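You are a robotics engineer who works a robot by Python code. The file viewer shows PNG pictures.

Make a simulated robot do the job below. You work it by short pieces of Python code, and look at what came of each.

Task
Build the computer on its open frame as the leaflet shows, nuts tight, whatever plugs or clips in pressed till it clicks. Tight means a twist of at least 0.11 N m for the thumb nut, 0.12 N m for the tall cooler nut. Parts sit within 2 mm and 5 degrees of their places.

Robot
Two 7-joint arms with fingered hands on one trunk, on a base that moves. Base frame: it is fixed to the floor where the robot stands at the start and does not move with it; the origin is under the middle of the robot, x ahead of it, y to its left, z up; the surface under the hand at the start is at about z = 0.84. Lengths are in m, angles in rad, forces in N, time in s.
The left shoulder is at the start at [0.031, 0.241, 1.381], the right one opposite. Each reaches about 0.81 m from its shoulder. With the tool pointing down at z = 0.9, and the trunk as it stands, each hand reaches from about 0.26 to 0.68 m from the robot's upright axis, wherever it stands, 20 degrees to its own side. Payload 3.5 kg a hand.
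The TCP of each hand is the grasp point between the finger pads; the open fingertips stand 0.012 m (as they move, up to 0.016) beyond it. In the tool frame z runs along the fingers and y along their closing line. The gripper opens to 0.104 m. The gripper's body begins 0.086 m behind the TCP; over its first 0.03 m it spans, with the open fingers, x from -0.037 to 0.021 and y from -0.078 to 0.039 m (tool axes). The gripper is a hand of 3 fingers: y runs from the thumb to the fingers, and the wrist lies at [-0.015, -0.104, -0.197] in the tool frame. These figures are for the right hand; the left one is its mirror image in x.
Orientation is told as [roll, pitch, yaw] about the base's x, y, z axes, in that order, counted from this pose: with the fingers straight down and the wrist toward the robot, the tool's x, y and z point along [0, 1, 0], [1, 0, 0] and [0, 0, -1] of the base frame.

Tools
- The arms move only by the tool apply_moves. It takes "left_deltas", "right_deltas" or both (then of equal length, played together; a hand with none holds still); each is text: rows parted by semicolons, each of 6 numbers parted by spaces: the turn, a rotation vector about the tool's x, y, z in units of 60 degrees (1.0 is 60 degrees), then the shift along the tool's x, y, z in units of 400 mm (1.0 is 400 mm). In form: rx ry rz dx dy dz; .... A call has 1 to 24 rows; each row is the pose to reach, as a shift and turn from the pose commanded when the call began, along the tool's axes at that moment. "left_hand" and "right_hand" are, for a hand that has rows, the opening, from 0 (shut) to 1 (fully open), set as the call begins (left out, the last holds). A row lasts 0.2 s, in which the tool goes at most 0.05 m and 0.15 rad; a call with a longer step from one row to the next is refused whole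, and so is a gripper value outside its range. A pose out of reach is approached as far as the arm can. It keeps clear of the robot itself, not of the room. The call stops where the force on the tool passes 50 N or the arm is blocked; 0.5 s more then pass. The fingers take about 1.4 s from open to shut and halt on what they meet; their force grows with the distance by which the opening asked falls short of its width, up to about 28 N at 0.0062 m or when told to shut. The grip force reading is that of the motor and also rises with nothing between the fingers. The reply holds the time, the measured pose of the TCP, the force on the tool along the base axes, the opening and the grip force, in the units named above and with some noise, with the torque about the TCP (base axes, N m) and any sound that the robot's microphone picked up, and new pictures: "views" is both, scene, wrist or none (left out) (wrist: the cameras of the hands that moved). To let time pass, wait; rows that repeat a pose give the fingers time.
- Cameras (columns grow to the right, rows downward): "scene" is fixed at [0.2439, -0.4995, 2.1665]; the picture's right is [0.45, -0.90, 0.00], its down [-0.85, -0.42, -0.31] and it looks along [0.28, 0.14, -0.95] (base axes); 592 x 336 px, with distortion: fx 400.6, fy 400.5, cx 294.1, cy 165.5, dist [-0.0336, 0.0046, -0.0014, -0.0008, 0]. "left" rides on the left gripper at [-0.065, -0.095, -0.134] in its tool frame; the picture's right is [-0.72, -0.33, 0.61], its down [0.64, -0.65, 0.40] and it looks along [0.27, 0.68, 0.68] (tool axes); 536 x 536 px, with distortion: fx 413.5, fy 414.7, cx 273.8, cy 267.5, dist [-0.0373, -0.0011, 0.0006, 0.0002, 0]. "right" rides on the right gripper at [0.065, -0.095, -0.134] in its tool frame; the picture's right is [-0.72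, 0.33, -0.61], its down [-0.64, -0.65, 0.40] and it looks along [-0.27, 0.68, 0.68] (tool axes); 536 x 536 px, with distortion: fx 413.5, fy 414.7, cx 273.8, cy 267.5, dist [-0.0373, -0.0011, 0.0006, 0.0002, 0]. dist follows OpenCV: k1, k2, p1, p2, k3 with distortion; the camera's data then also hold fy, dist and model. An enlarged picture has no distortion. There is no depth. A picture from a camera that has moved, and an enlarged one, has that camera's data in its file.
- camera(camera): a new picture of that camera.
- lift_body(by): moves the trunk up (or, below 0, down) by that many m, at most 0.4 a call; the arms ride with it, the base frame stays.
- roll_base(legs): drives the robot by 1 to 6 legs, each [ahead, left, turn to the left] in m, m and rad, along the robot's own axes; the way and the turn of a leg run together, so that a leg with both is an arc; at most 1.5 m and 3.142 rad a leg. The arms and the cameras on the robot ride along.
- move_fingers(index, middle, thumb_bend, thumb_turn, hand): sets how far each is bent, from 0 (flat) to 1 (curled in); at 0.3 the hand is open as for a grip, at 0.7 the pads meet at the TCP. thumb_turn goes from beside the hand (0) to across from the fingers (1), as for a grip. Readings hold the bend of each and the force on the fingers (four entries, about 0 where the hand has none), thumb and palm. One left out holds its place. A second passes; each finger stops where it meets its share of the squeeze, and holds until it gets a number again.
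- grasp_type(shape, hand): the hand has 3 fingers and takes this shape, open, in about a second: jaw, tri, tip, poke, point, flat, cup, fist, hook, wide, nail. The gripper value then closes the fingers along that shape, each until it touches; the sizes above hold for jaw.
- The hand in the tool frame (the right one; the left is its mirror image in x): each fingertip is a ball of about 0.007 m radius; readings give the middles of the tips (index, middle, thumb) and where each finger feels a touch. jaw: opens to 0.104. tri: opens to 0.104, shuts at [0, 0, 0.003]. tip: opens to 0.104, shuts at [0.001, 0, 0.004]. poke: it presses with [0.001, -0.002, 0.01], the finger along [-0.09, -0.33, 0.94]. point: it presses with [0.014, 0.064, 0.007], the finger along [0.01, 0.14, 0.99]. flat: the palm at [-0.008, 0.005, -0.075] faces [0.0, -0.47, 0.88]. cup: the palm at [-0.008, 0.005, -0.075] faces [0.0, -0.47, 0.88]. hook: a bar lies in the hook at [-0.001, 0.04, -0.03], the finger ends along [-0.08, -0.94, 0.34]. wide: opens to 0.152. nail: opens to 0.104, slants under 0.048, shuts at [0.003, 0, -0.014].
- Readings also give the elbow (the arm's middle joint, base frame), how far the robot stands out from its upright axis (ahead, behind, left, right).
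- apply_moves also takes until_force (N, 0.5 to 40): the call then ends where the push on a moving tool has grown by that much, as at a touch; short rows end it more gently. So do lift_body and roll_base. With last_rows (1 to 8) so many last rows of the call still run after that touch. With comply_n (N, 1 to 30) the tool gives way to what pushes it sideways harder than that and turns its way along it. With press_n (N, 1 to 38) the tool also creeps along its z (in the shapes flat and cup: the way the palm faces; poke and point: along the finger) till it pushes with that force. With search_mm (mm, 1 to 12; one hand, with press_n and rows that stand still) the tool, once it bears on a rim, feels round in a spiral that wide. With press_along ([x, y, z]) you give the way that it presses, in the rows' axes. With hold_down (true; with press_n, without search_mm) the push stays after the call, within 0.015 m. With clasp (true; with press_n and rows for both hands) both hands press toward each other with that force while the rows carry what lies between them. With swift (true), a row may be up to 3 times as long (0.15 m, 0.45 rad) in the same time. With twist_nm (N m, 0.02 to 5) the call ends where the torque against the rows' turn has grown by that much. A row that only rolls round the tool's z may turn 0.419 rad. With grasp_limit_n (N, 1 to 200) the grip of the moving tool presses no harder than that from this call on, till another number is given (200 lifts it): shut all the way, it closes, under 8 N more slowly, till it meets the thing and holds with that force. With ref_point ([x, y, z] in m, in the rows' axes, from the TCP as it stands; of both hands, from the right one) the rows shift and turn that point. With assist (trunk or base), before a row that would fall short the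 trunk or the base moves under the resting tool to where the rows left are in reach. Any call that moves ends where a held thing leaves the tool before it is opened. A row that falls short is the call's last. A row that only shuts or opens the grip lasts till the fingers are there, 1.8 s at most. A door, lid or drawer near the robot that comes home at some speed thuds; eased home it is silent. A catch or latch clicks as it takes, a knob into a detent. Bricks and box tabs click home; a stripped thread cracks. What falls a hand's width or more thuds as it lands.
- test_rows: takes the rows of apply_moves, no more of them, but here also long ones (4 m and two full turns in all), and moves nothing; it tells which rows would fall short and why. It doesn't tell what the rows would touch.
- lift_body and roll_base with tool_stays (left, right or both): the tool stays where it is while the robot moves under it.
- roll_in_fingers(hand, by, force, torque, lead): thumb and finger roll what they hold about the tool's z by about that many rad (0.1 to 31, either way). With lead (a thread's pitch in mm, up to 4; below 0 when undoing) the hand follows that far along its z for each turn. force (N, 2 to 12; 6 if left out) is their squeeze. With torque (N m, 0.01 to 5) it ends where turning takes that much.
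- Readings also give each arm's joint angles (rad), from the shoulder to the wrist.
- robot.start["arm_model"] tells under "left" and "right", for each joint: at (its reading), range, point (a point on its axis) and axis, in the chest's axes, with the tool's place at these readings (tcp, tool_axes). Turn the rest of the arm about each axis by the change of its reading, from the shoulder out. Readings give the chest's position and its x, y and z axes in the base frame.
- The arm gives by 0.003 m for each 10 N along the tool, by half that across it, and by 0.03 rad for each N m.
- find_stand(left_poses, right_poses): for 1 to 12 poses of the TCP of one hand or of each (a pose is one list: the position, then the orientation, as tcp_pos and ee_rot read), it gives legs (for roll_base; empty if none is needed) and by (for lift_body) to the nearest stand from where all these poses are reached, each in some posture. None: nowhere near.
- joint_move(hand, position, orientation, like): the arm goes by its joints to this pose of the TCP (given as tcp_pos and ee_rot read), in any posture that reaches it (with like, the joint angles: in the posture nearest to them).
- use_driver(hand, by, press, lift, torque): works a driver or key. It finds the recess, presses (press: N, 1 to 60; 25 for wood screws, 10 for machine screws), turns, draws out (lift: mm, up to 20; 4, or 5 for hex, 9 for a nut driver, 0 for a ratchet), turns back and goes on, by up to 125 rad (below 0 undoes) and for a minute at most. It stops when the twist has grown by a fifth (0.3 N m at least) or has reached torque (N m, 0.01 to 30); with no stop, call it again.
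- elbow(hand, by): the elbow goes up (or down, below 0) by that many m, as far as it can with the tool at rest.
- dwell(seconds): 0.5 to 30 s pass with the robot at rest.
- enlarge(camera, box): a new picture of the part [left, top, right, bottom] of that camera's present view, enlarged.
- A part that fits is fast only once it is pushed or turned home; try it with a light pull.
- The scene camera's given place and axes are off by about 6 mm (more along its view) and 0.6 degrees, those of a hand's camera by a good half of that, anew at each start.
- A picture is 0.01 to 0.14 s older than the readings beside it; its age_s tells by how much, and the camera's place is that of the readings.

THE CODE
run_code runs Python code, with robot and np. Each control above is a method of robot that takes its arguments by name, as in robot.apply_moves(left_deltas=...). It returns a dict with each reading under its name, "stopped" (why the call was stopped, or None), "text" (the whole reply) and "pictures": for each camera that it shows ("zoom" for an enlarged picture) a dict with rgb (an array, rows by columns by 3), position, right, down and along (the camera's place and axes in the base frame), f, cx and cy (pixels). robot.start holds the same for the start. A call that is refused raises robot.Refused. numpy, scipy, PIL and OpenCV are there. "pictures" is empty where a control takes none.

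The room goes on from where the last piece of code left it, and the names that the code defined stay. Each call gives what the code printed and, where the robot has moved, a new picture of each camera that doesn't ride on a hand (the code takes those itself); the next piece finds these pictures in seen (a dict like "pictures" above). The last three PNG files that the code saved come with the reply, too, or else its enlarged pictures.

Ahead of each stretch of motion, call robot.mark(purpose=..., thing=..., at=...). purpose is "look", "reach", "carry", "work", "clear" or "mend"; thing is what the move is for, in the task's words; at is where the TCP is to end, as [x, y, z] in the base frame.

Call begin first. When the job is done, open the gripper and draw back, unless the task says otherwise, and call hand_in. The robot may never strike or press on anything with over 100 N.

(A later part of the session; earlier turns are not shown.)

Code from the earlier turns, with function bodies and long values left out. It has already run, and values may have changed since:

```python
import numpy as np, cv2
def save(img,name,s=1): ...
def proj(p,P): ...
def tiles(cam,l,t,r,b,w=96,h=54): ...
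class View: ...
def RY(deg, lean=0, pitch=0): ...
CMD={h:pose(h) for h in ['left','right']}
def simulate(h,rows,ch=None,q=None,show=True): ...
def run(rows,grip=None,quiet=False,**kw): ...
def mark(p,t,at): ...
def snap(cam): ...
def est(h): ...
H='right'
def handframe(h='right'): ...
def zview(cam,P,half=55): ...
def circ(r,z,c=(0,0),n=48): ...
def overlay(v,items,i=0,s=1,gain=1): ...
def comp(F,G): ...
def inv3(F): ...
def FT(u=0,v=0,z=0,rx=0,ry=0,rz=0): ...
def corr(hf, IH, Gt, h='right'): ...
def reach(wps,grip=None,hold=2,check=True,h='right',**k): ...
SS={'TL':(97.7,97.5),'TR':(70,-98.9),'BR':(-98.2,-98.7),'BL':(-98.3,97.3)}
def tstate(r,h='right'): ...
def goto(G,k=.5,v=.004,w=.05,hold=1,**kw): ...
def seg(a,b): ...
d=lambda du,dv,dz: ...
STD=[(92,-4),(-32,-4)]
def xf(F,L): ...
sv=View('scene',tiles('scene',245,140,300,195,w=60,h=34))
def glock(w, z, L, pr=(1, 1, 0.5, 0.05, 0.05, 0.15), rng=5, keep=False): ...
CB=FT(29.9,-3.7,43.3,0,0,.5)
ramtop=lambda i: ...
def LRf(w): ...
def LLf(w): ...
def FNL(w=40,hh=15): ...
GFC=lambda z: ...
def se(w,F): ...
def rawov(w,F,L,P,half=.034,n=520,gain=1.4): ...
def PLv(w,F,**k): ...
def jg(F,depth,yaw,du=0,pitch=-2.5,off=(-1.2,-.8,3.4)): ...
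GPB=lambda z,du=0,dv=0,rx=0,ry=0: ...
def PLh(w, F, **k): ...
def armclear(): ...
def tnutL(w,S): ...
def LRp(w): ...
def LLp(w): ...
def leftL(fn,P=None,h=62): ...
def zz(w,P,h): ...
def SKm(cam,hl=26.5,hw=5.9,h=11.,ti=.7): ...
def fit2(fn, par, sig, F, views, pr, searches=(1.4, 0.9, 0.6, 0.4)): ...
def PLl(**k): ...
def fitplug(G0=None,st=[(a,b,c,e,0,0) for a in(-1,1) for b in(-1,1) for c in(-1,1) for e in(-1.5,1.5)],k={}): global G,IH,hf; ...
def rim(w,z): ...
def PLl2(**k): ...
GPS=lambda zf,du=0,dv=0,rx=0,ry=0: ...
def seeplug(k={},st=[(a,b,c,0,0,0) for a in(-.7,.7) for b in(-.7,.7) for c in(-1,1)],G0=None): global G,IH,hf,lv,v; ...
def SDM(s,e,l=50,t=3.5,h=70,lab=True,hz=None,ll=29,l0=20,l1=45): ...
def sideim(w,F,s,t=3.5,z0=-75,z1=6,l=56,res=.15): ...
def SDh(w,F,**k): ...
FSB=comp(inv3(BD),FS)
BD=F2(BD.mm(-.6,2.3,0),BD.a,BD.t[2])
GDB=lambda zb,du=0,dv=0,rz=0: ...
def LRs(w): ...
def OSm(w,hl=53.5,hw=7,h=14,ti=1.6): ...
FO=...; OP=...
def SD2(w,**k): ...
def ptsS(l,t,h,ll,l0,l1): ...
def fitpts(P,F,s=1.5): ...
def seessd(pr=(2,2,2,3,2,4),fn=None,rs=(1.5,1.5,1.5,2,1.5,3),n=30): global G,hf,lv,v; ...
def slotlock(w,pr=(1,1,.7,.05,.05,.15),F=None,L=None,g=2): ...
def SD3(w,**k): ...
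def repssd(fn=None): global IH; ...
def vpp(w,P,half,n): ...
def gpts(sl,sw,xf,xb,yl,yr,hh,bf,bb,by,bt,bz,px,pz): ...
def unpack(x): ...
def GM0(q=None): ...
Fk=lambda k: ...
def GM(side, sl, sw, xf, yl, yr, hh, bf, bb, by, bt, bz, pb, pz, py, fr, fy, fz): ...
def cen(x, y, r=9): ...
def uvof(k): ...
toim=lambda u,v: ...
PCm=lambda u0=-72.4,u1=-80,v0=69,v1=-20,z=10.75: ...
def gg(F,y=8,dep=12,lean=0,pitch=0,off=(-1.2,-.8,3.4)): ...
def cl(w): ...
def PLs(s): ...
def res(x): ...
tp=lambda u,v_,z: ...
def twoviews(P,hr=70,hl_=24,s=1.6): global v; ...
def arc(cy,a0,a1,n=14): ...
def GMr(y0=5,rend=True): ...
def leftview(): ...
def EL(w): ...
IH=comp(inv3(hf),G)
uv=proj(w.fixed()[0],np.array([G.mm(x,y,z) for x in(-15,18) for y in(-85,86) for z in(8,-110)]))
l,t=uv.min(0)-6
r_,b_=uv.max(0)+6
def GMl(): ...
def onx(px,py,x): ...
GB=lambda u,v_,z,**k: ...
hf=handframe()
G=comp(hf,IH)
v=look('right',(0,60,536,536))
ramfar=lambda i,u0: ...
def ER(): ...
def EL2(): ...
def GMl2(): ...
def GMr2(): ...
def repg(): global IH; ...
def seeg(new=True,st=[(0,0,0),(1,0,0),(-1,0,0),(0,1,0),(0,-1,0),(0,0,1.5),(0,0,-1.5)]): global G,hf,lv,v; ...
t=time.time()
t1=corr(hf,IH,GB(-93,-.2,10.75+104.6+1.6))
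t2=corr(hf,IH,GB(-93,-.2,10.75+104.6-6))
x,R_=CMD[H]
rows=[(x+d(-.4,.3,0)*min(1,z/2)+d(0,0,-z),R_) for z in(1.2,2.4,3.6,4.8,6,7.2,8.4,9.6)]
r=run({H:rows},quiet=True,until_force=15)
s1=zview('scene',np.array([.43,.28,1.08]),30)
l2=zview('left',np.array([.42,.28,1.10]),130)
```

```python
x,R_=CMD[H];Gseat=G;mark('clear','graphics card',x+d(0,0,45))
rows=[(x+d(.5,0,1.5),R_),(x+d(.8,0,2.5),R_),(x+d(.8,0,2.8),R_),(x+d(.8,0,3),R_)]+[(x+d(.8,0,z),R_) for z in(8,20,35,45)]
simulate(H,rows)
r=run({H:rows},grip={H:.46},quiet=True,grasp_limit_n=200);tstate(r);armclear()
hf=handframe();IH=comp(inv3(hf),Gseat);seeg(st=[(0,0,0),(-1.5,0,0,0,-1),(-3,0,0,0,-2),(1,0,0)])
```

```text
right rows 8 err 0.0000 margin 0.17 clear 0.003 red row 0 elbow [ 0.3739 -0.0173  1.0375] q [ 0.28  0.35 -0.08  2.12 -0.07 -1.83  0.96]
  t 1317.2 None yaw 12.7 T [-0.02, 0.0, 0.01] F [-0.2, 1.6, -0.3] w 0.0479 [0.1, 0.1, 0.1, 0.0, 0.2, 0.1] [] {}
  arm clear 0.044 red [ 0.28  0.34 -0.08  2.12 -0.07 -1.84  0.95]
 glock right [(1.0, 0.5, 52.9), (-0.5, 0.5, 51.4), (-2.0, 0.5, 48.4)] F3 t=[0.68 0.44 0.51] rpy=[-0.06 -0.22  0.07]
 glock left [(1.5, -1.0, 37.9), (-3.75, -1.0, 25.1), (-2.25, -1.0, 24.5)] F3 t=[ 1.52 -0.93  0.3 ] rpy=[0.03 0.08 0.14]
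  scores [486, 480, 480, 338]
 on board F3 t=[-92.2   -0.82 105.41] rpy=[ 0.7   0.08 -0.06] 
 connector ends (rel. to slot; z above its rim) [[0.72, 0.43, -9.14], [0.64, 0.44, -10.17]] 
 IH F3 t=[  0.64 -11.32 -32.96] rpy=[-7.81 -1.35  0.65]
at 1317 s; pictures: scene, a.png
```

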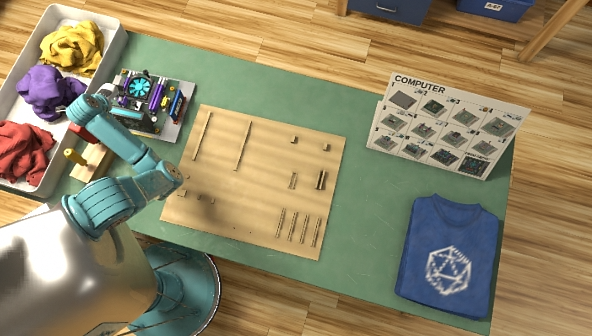

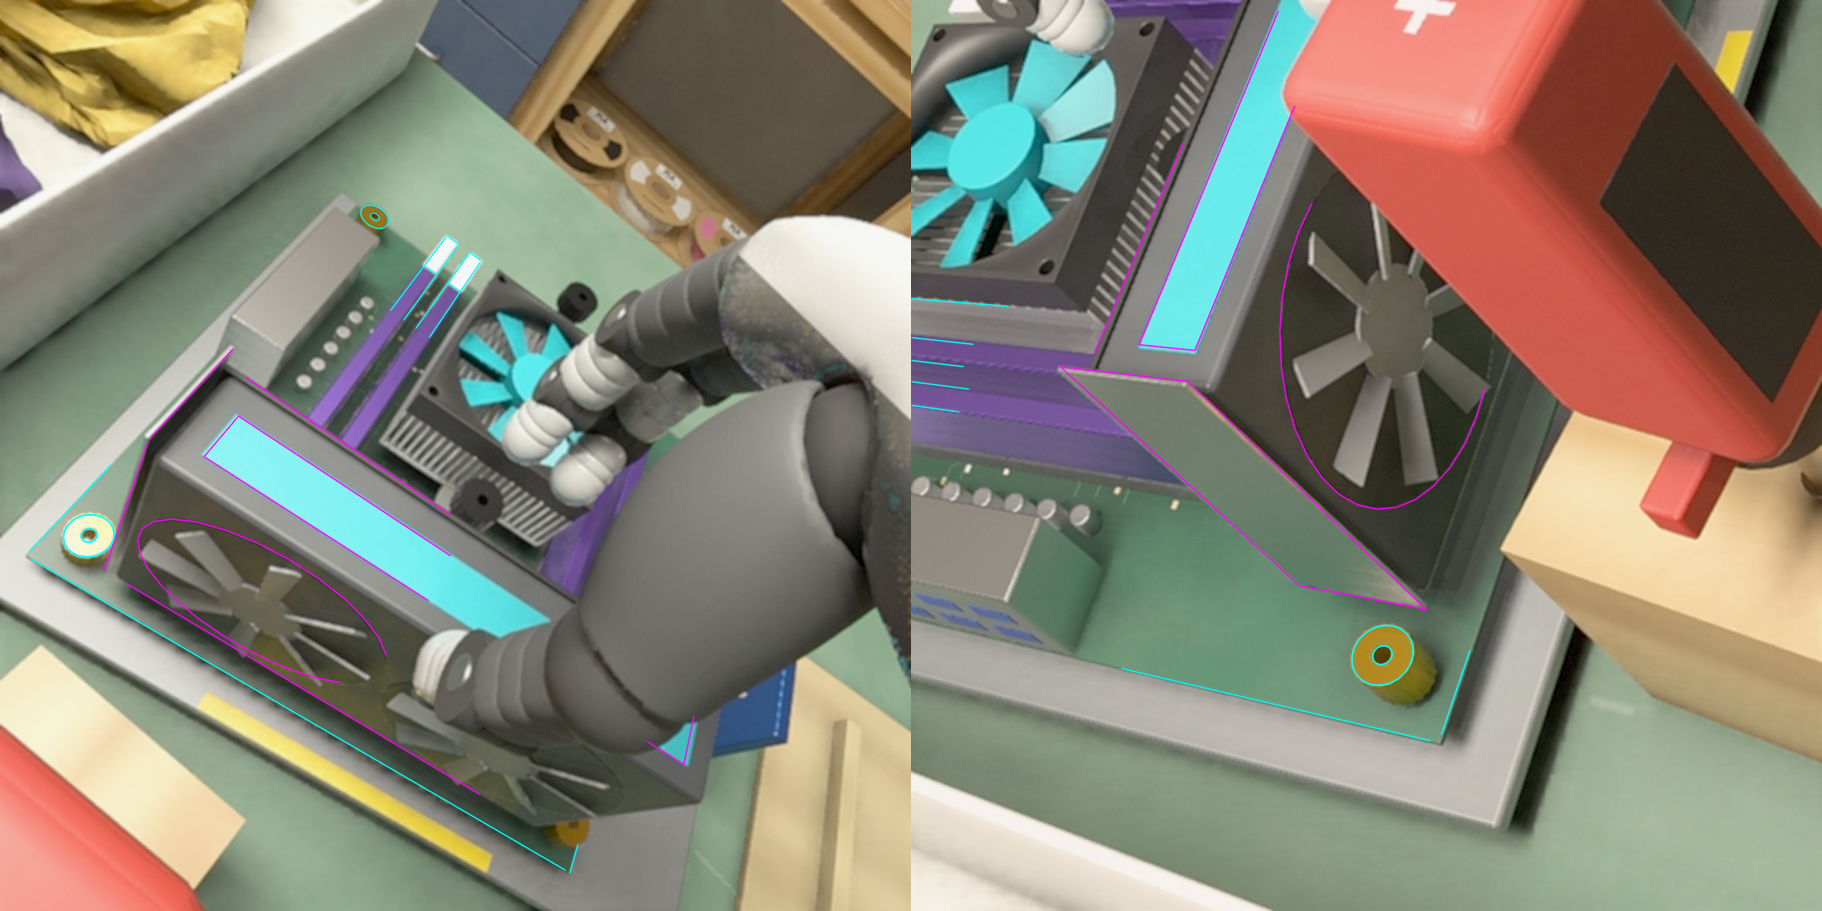

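```python
x,R_=CMD[H];end=(np.array([.52,-.17,1.06]),RY(35,0,0));mark('clear','computer',end[0])
r=reach([(x+d(5,-40,30),R_),(np.array([.54,.03,1.05]),RY(25,5,0)),end],grip=.9,hold=0,quiet=True);tstate(r)
sv=View('scene',snap('scene'));uv=proj(sv.fixed()[0],np.array([BD.mm(u,x_,z) for u in(-125,125) for x_ in(-170,125) for z in(0,105)]));l,t=uv.min(0)-2;r_,b_=uv.max(0)+2;print(l,t,r_,b_)
sF=View('scene',tiles('scene',l,t,r_,b_,w=53,h=30))
save(rawov(sF,[],[],BD.mm(0,-20,30),.165,1400,1.3),'a.png')
save(overlay(zview('scene',np.array([.58,-.18,.845]),85),[],gain=1.1,s=2.4),'b.png')
```

```text
right rows 13 err 0.0097 margin 0.00 clear 0.059 red row 0 elbow [ 0.2097 -0.2692  1.1051] q [-0.74  0.16  1.63  2.32  1.29 -1.59 -0.31]
right hand would fall short: row 6, 7, 8, 9, 10, 11, 12, 13 (row 6: joint 4 at its end (1 is at the shoulder); short by 0.02 m and 0.017 rad; another posture of the arm reaches the last pose; with assist the robot looks for a place from which the rows are in reach)
Traceback (most recent call last):
  File "code526", line 2, in <module>
    r=reach([(x+d(5,-40,30),R_),(np.array([.54,.03,1.05]),RY(25,5,0)),end],grip=.9,hold=0,quiet=True);tstate(r)
  File "code75", line 6, in reach
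    if 'every row is in reach' not in t: print(t);raise RuntimeError('reach')
                                                  ^^^^^^^^^^^^^^^^^^^^^^^^^^^
RuntimeError: reach
at 1317 s; pictures: scene
```

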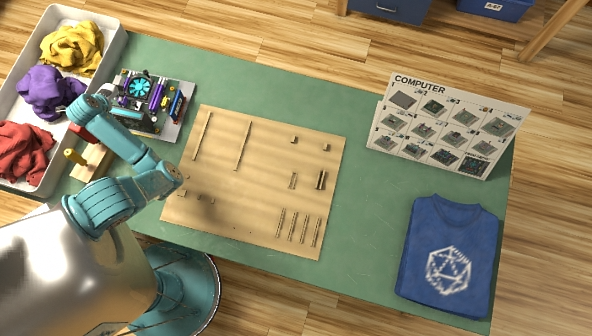

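```python
x,R_=CMD[H];end=(np.array([.65,-.2,1.02]),RY(30,0,0));mark('clear','computer',end[0])
r=reach([(x+d(20,-40,20),RY(15,8,2)),(np.array([.62,.04,1.03]),RY(22,4,0)),end],grip=.9,hold=0,quiet=True);tstate(r)
sv=View('scene',snap('scene'));uv=proj(sv.fixed()[0],np.array([BD.mm(u,x_,z) for u in(-125,125) for x_ in(-170,125) for z in(0,105)]));l,t=uv.min(0)-2;r_,b_=uv.max(0)+2;print(l,t,r_,b_)
sF=View('scene',tiles('scene',l,t,r_,b_,w=53,h=30))
save(rawov(sF,[],[],BD.mm(0,-20,30),.175,1400,1.3),'a.png')
save(overlay(zview('scene',np.array([.58,-.18,.845]),85),[],gain=1.1,s=2.4),'b.png')
```

```text
right rows 14 err 0.0000 margin 0.16 clear 0.055 red row 0 elbow [ 0.3089 -0.2657  1.1092] q [-0.63  0.47  1.47  1.82  1.1  -1.44 -0.39]
  err right [-3.7  1.6 -1.5  3.6 -3.3  1.2]
  t 1320.4 None yaw 30.1 T [0.0, 0.03, 0.02] F [-0.3, 0.4, 0.9] w 0.0944 [0.0, 0.0, 0.0, 0.0, 0.1, 0.1] [] {}
78.58386153525822 46.79698753211912 198.14717853256712 145.01681924061586
at 1320 s; pictures: scene, a.png, b.png
```

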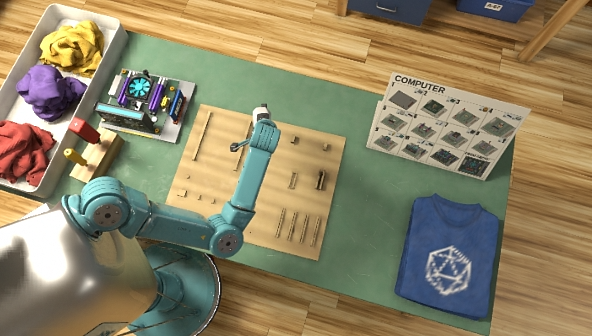

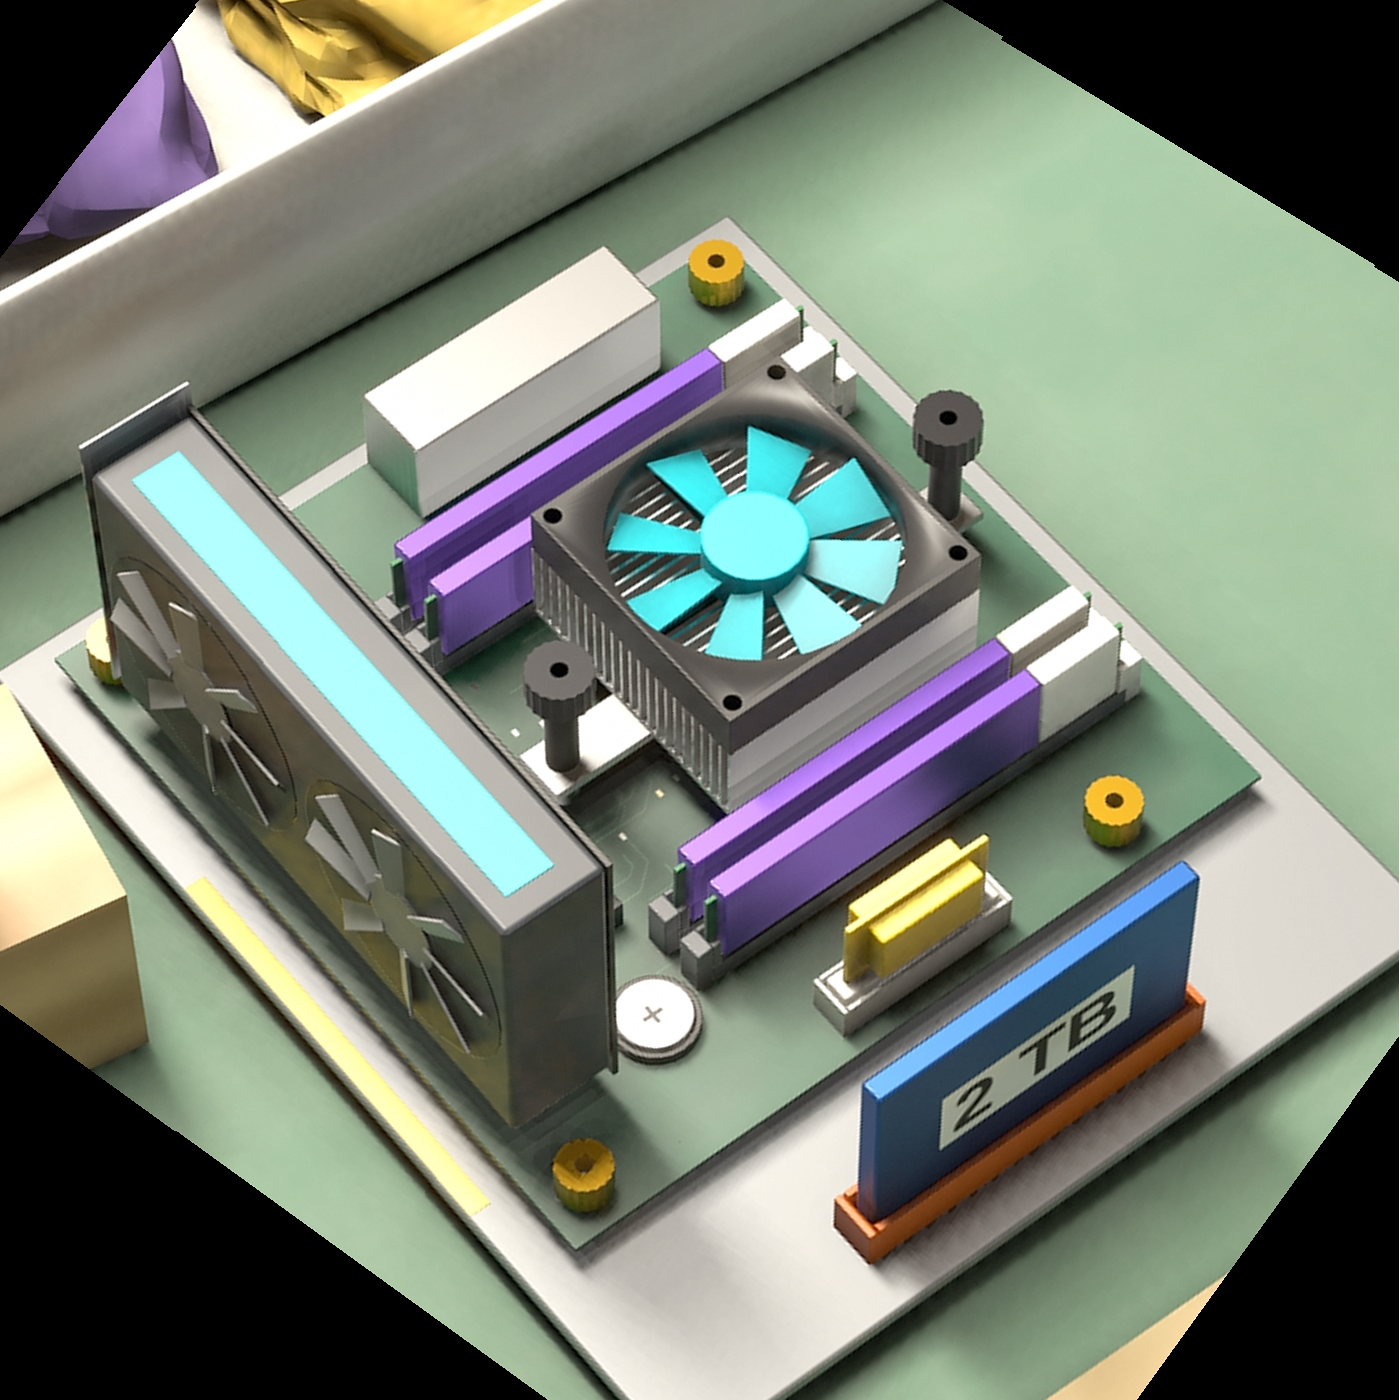

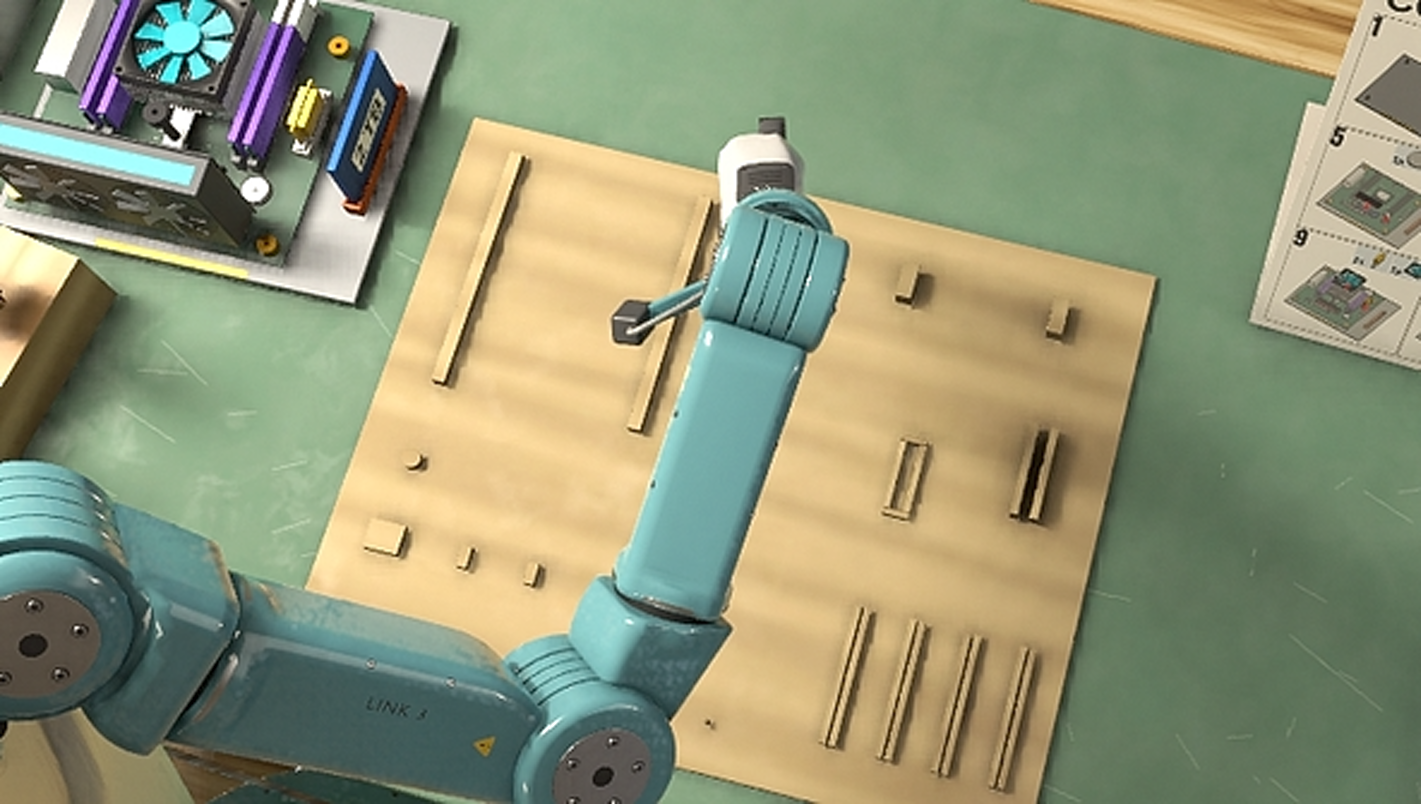

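```python
EF=[x for s in SS.values() for x in tnutL(sF,s)][:4]+tnutL(sF,SS['BR'])+[seg((-110,-108,0),(-110,-60,0)),seg((-108,-110,0),(108,-110,0)),seg((110,-108,0),(110,-75,0))]+xf(comp(inv3(BD),FO),OSm(v,**OP))
glock(sF,zview('scene',BD.mm(0,-30,10),42),EF,pr=(2,2,1,.1,.1,.3),rng=5)
rams=[x for i in range(4) for x in ramtop(i)]
fan=xf(CB,[np.array([[-40,-40,14.7],[40,-40,14.7],[40,40,14.7],[-40,40,14.7],[-40,-40,14.7]])])
gp=xf(FT(-93,0,105),[np.array([[-7,75,0],[7,75,0],[7,-75,0],[-7,-75,0],[-7,75,0.]])])
plug=xf(FSB,[np.array([[-21.7,1,37],[21.7,1,37],[21.7,-1,37],[-21.7,-1,37],[-21.7,1,37]])])
ssd=xf(FT(.2,-146.1,60),[np.array([[-50,3.3,0],[50,3.3,0],[50,-3.3,0],[-50,-3.3,0],[-50,3.3,0]])])
nuts=[circ(9,55.5,s,36) for s in STD]
ALL=rams+fan+gp+plug+ssd+nuts
save(rawov(sF,[(BD,ALL),(BD,EF)],None,BD.mm(0,-20,30),.16,1400,1.3),'a.png')
w=View('left',snap('left'));uv=proj(w.fixed()[0],np.array([BD.mm(u,x_,z) for u in(-115,115) for x_ in(-155,115) for z in(0,105)]));l,t=uv.min(0)-2;r_,b_=uv.max(0)+2
lF=View('left',tiles('left',l,max(t,0),min(r_,536),b_,w=80,h=80));glock(lF,zview('left',BD.mm(-30,65,20),62),EL2()+tnutL(lF,SS['TL'])+tnutL(lF,SS['TR']),pr=(1,1,.5,.05,.05,.15))
save(rawov(lF,[(BD,ALL),(BD,EL2()[:6])],None,BD.mm(0,0,30),.15,1300,1.4),'b.png')
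s0=robot.start['pictures']['scene']['rgb'];s1_=snap('scene')['rgb'];save(cv2.resize(np.vstack([s0,s1_]),None,fx=2,fy=2,interpolation=cv2.INTER_CUBIC),'c.png')
```

```text
glock scene [(-0.75, 0.0, 68.4), (-1.25, -3.0, 55.7), (-1.5, -4.5, 55.2)] F3 t=[-0.84 -0.26  0.47] rpy=[-0.02 -0.   -0.02]
 glock left [(1.5, -1.0, 37.8), (-3.5, -0.75, 25.1), (-2.0, -1.0, 24.2)] F3 t=[ 1.37 -0.98  0.35] rpy=[0.01 0.02 0.05]
at 1320 s; pictures: a.png, b.png, c.png
```

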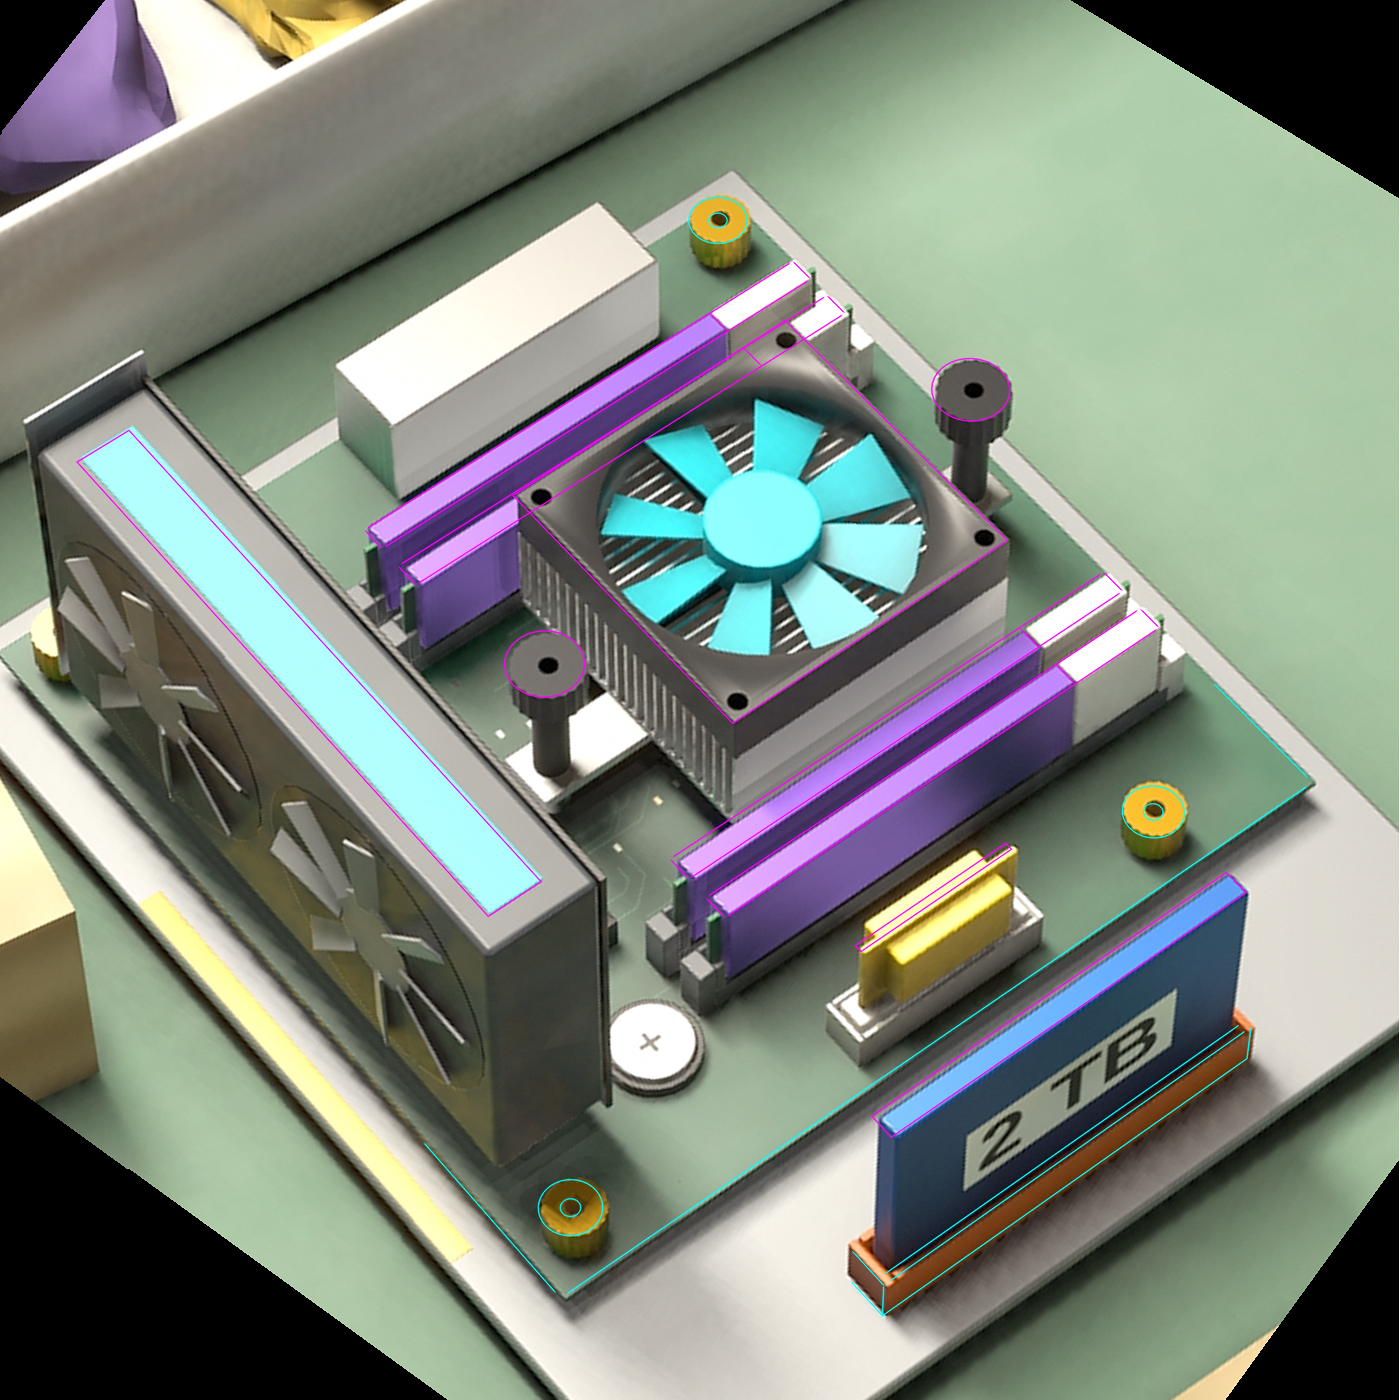

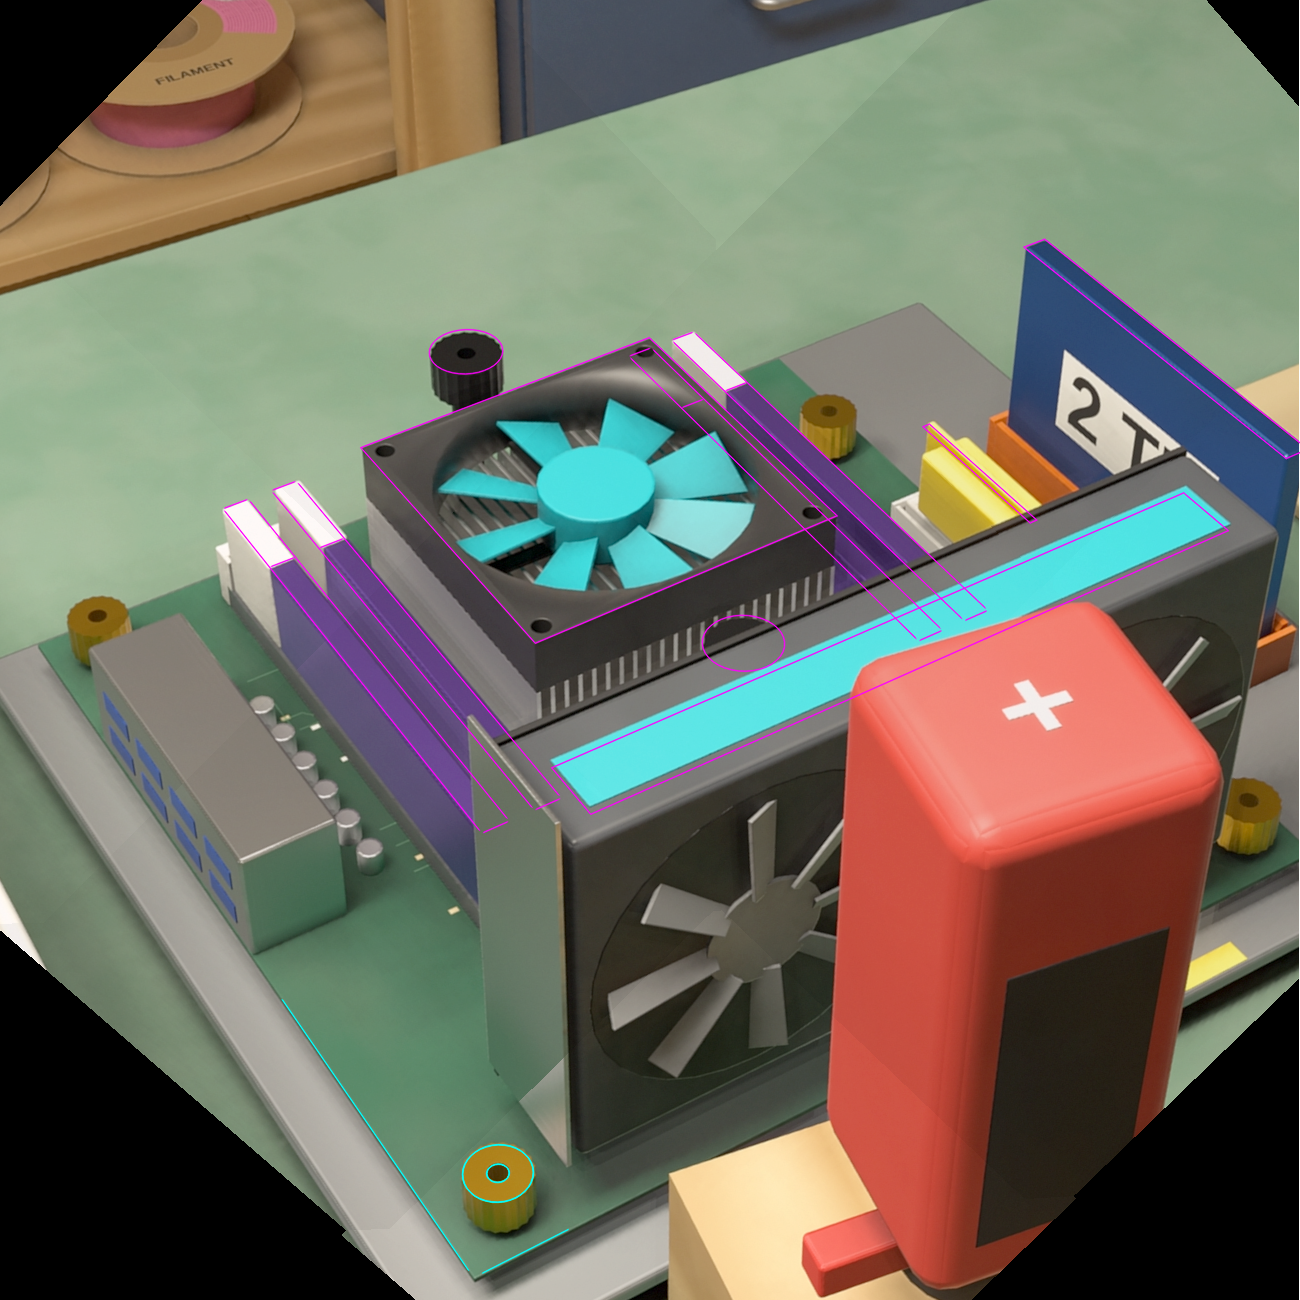

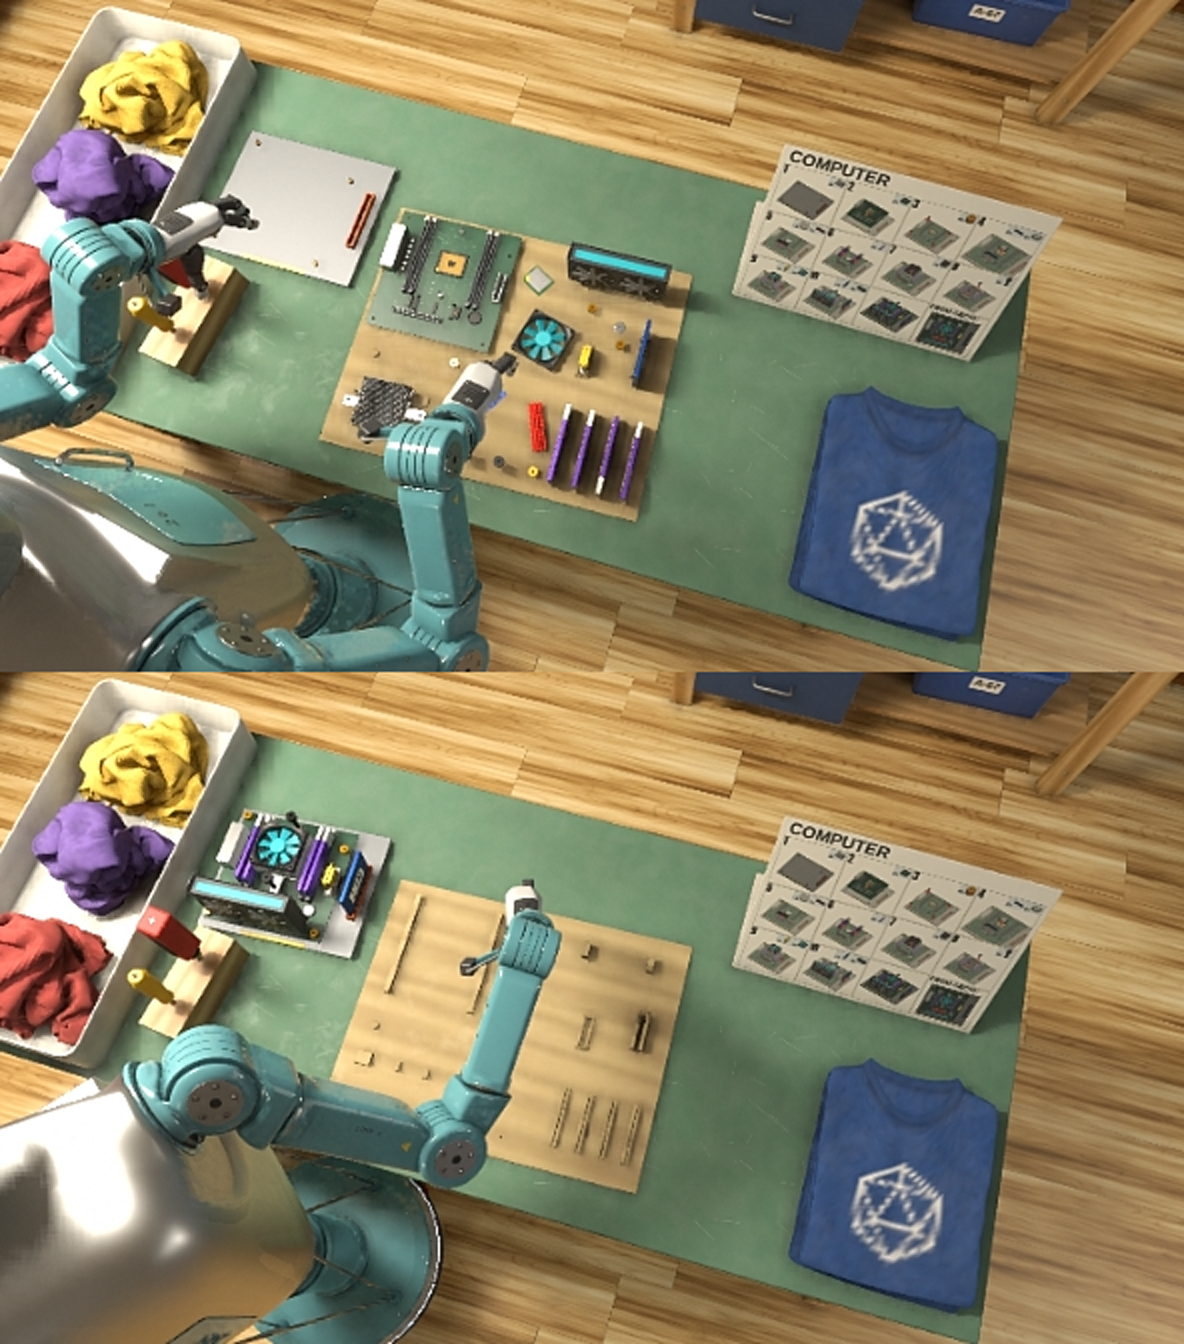

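Request:
hand_in()

```text
Handed in.
```

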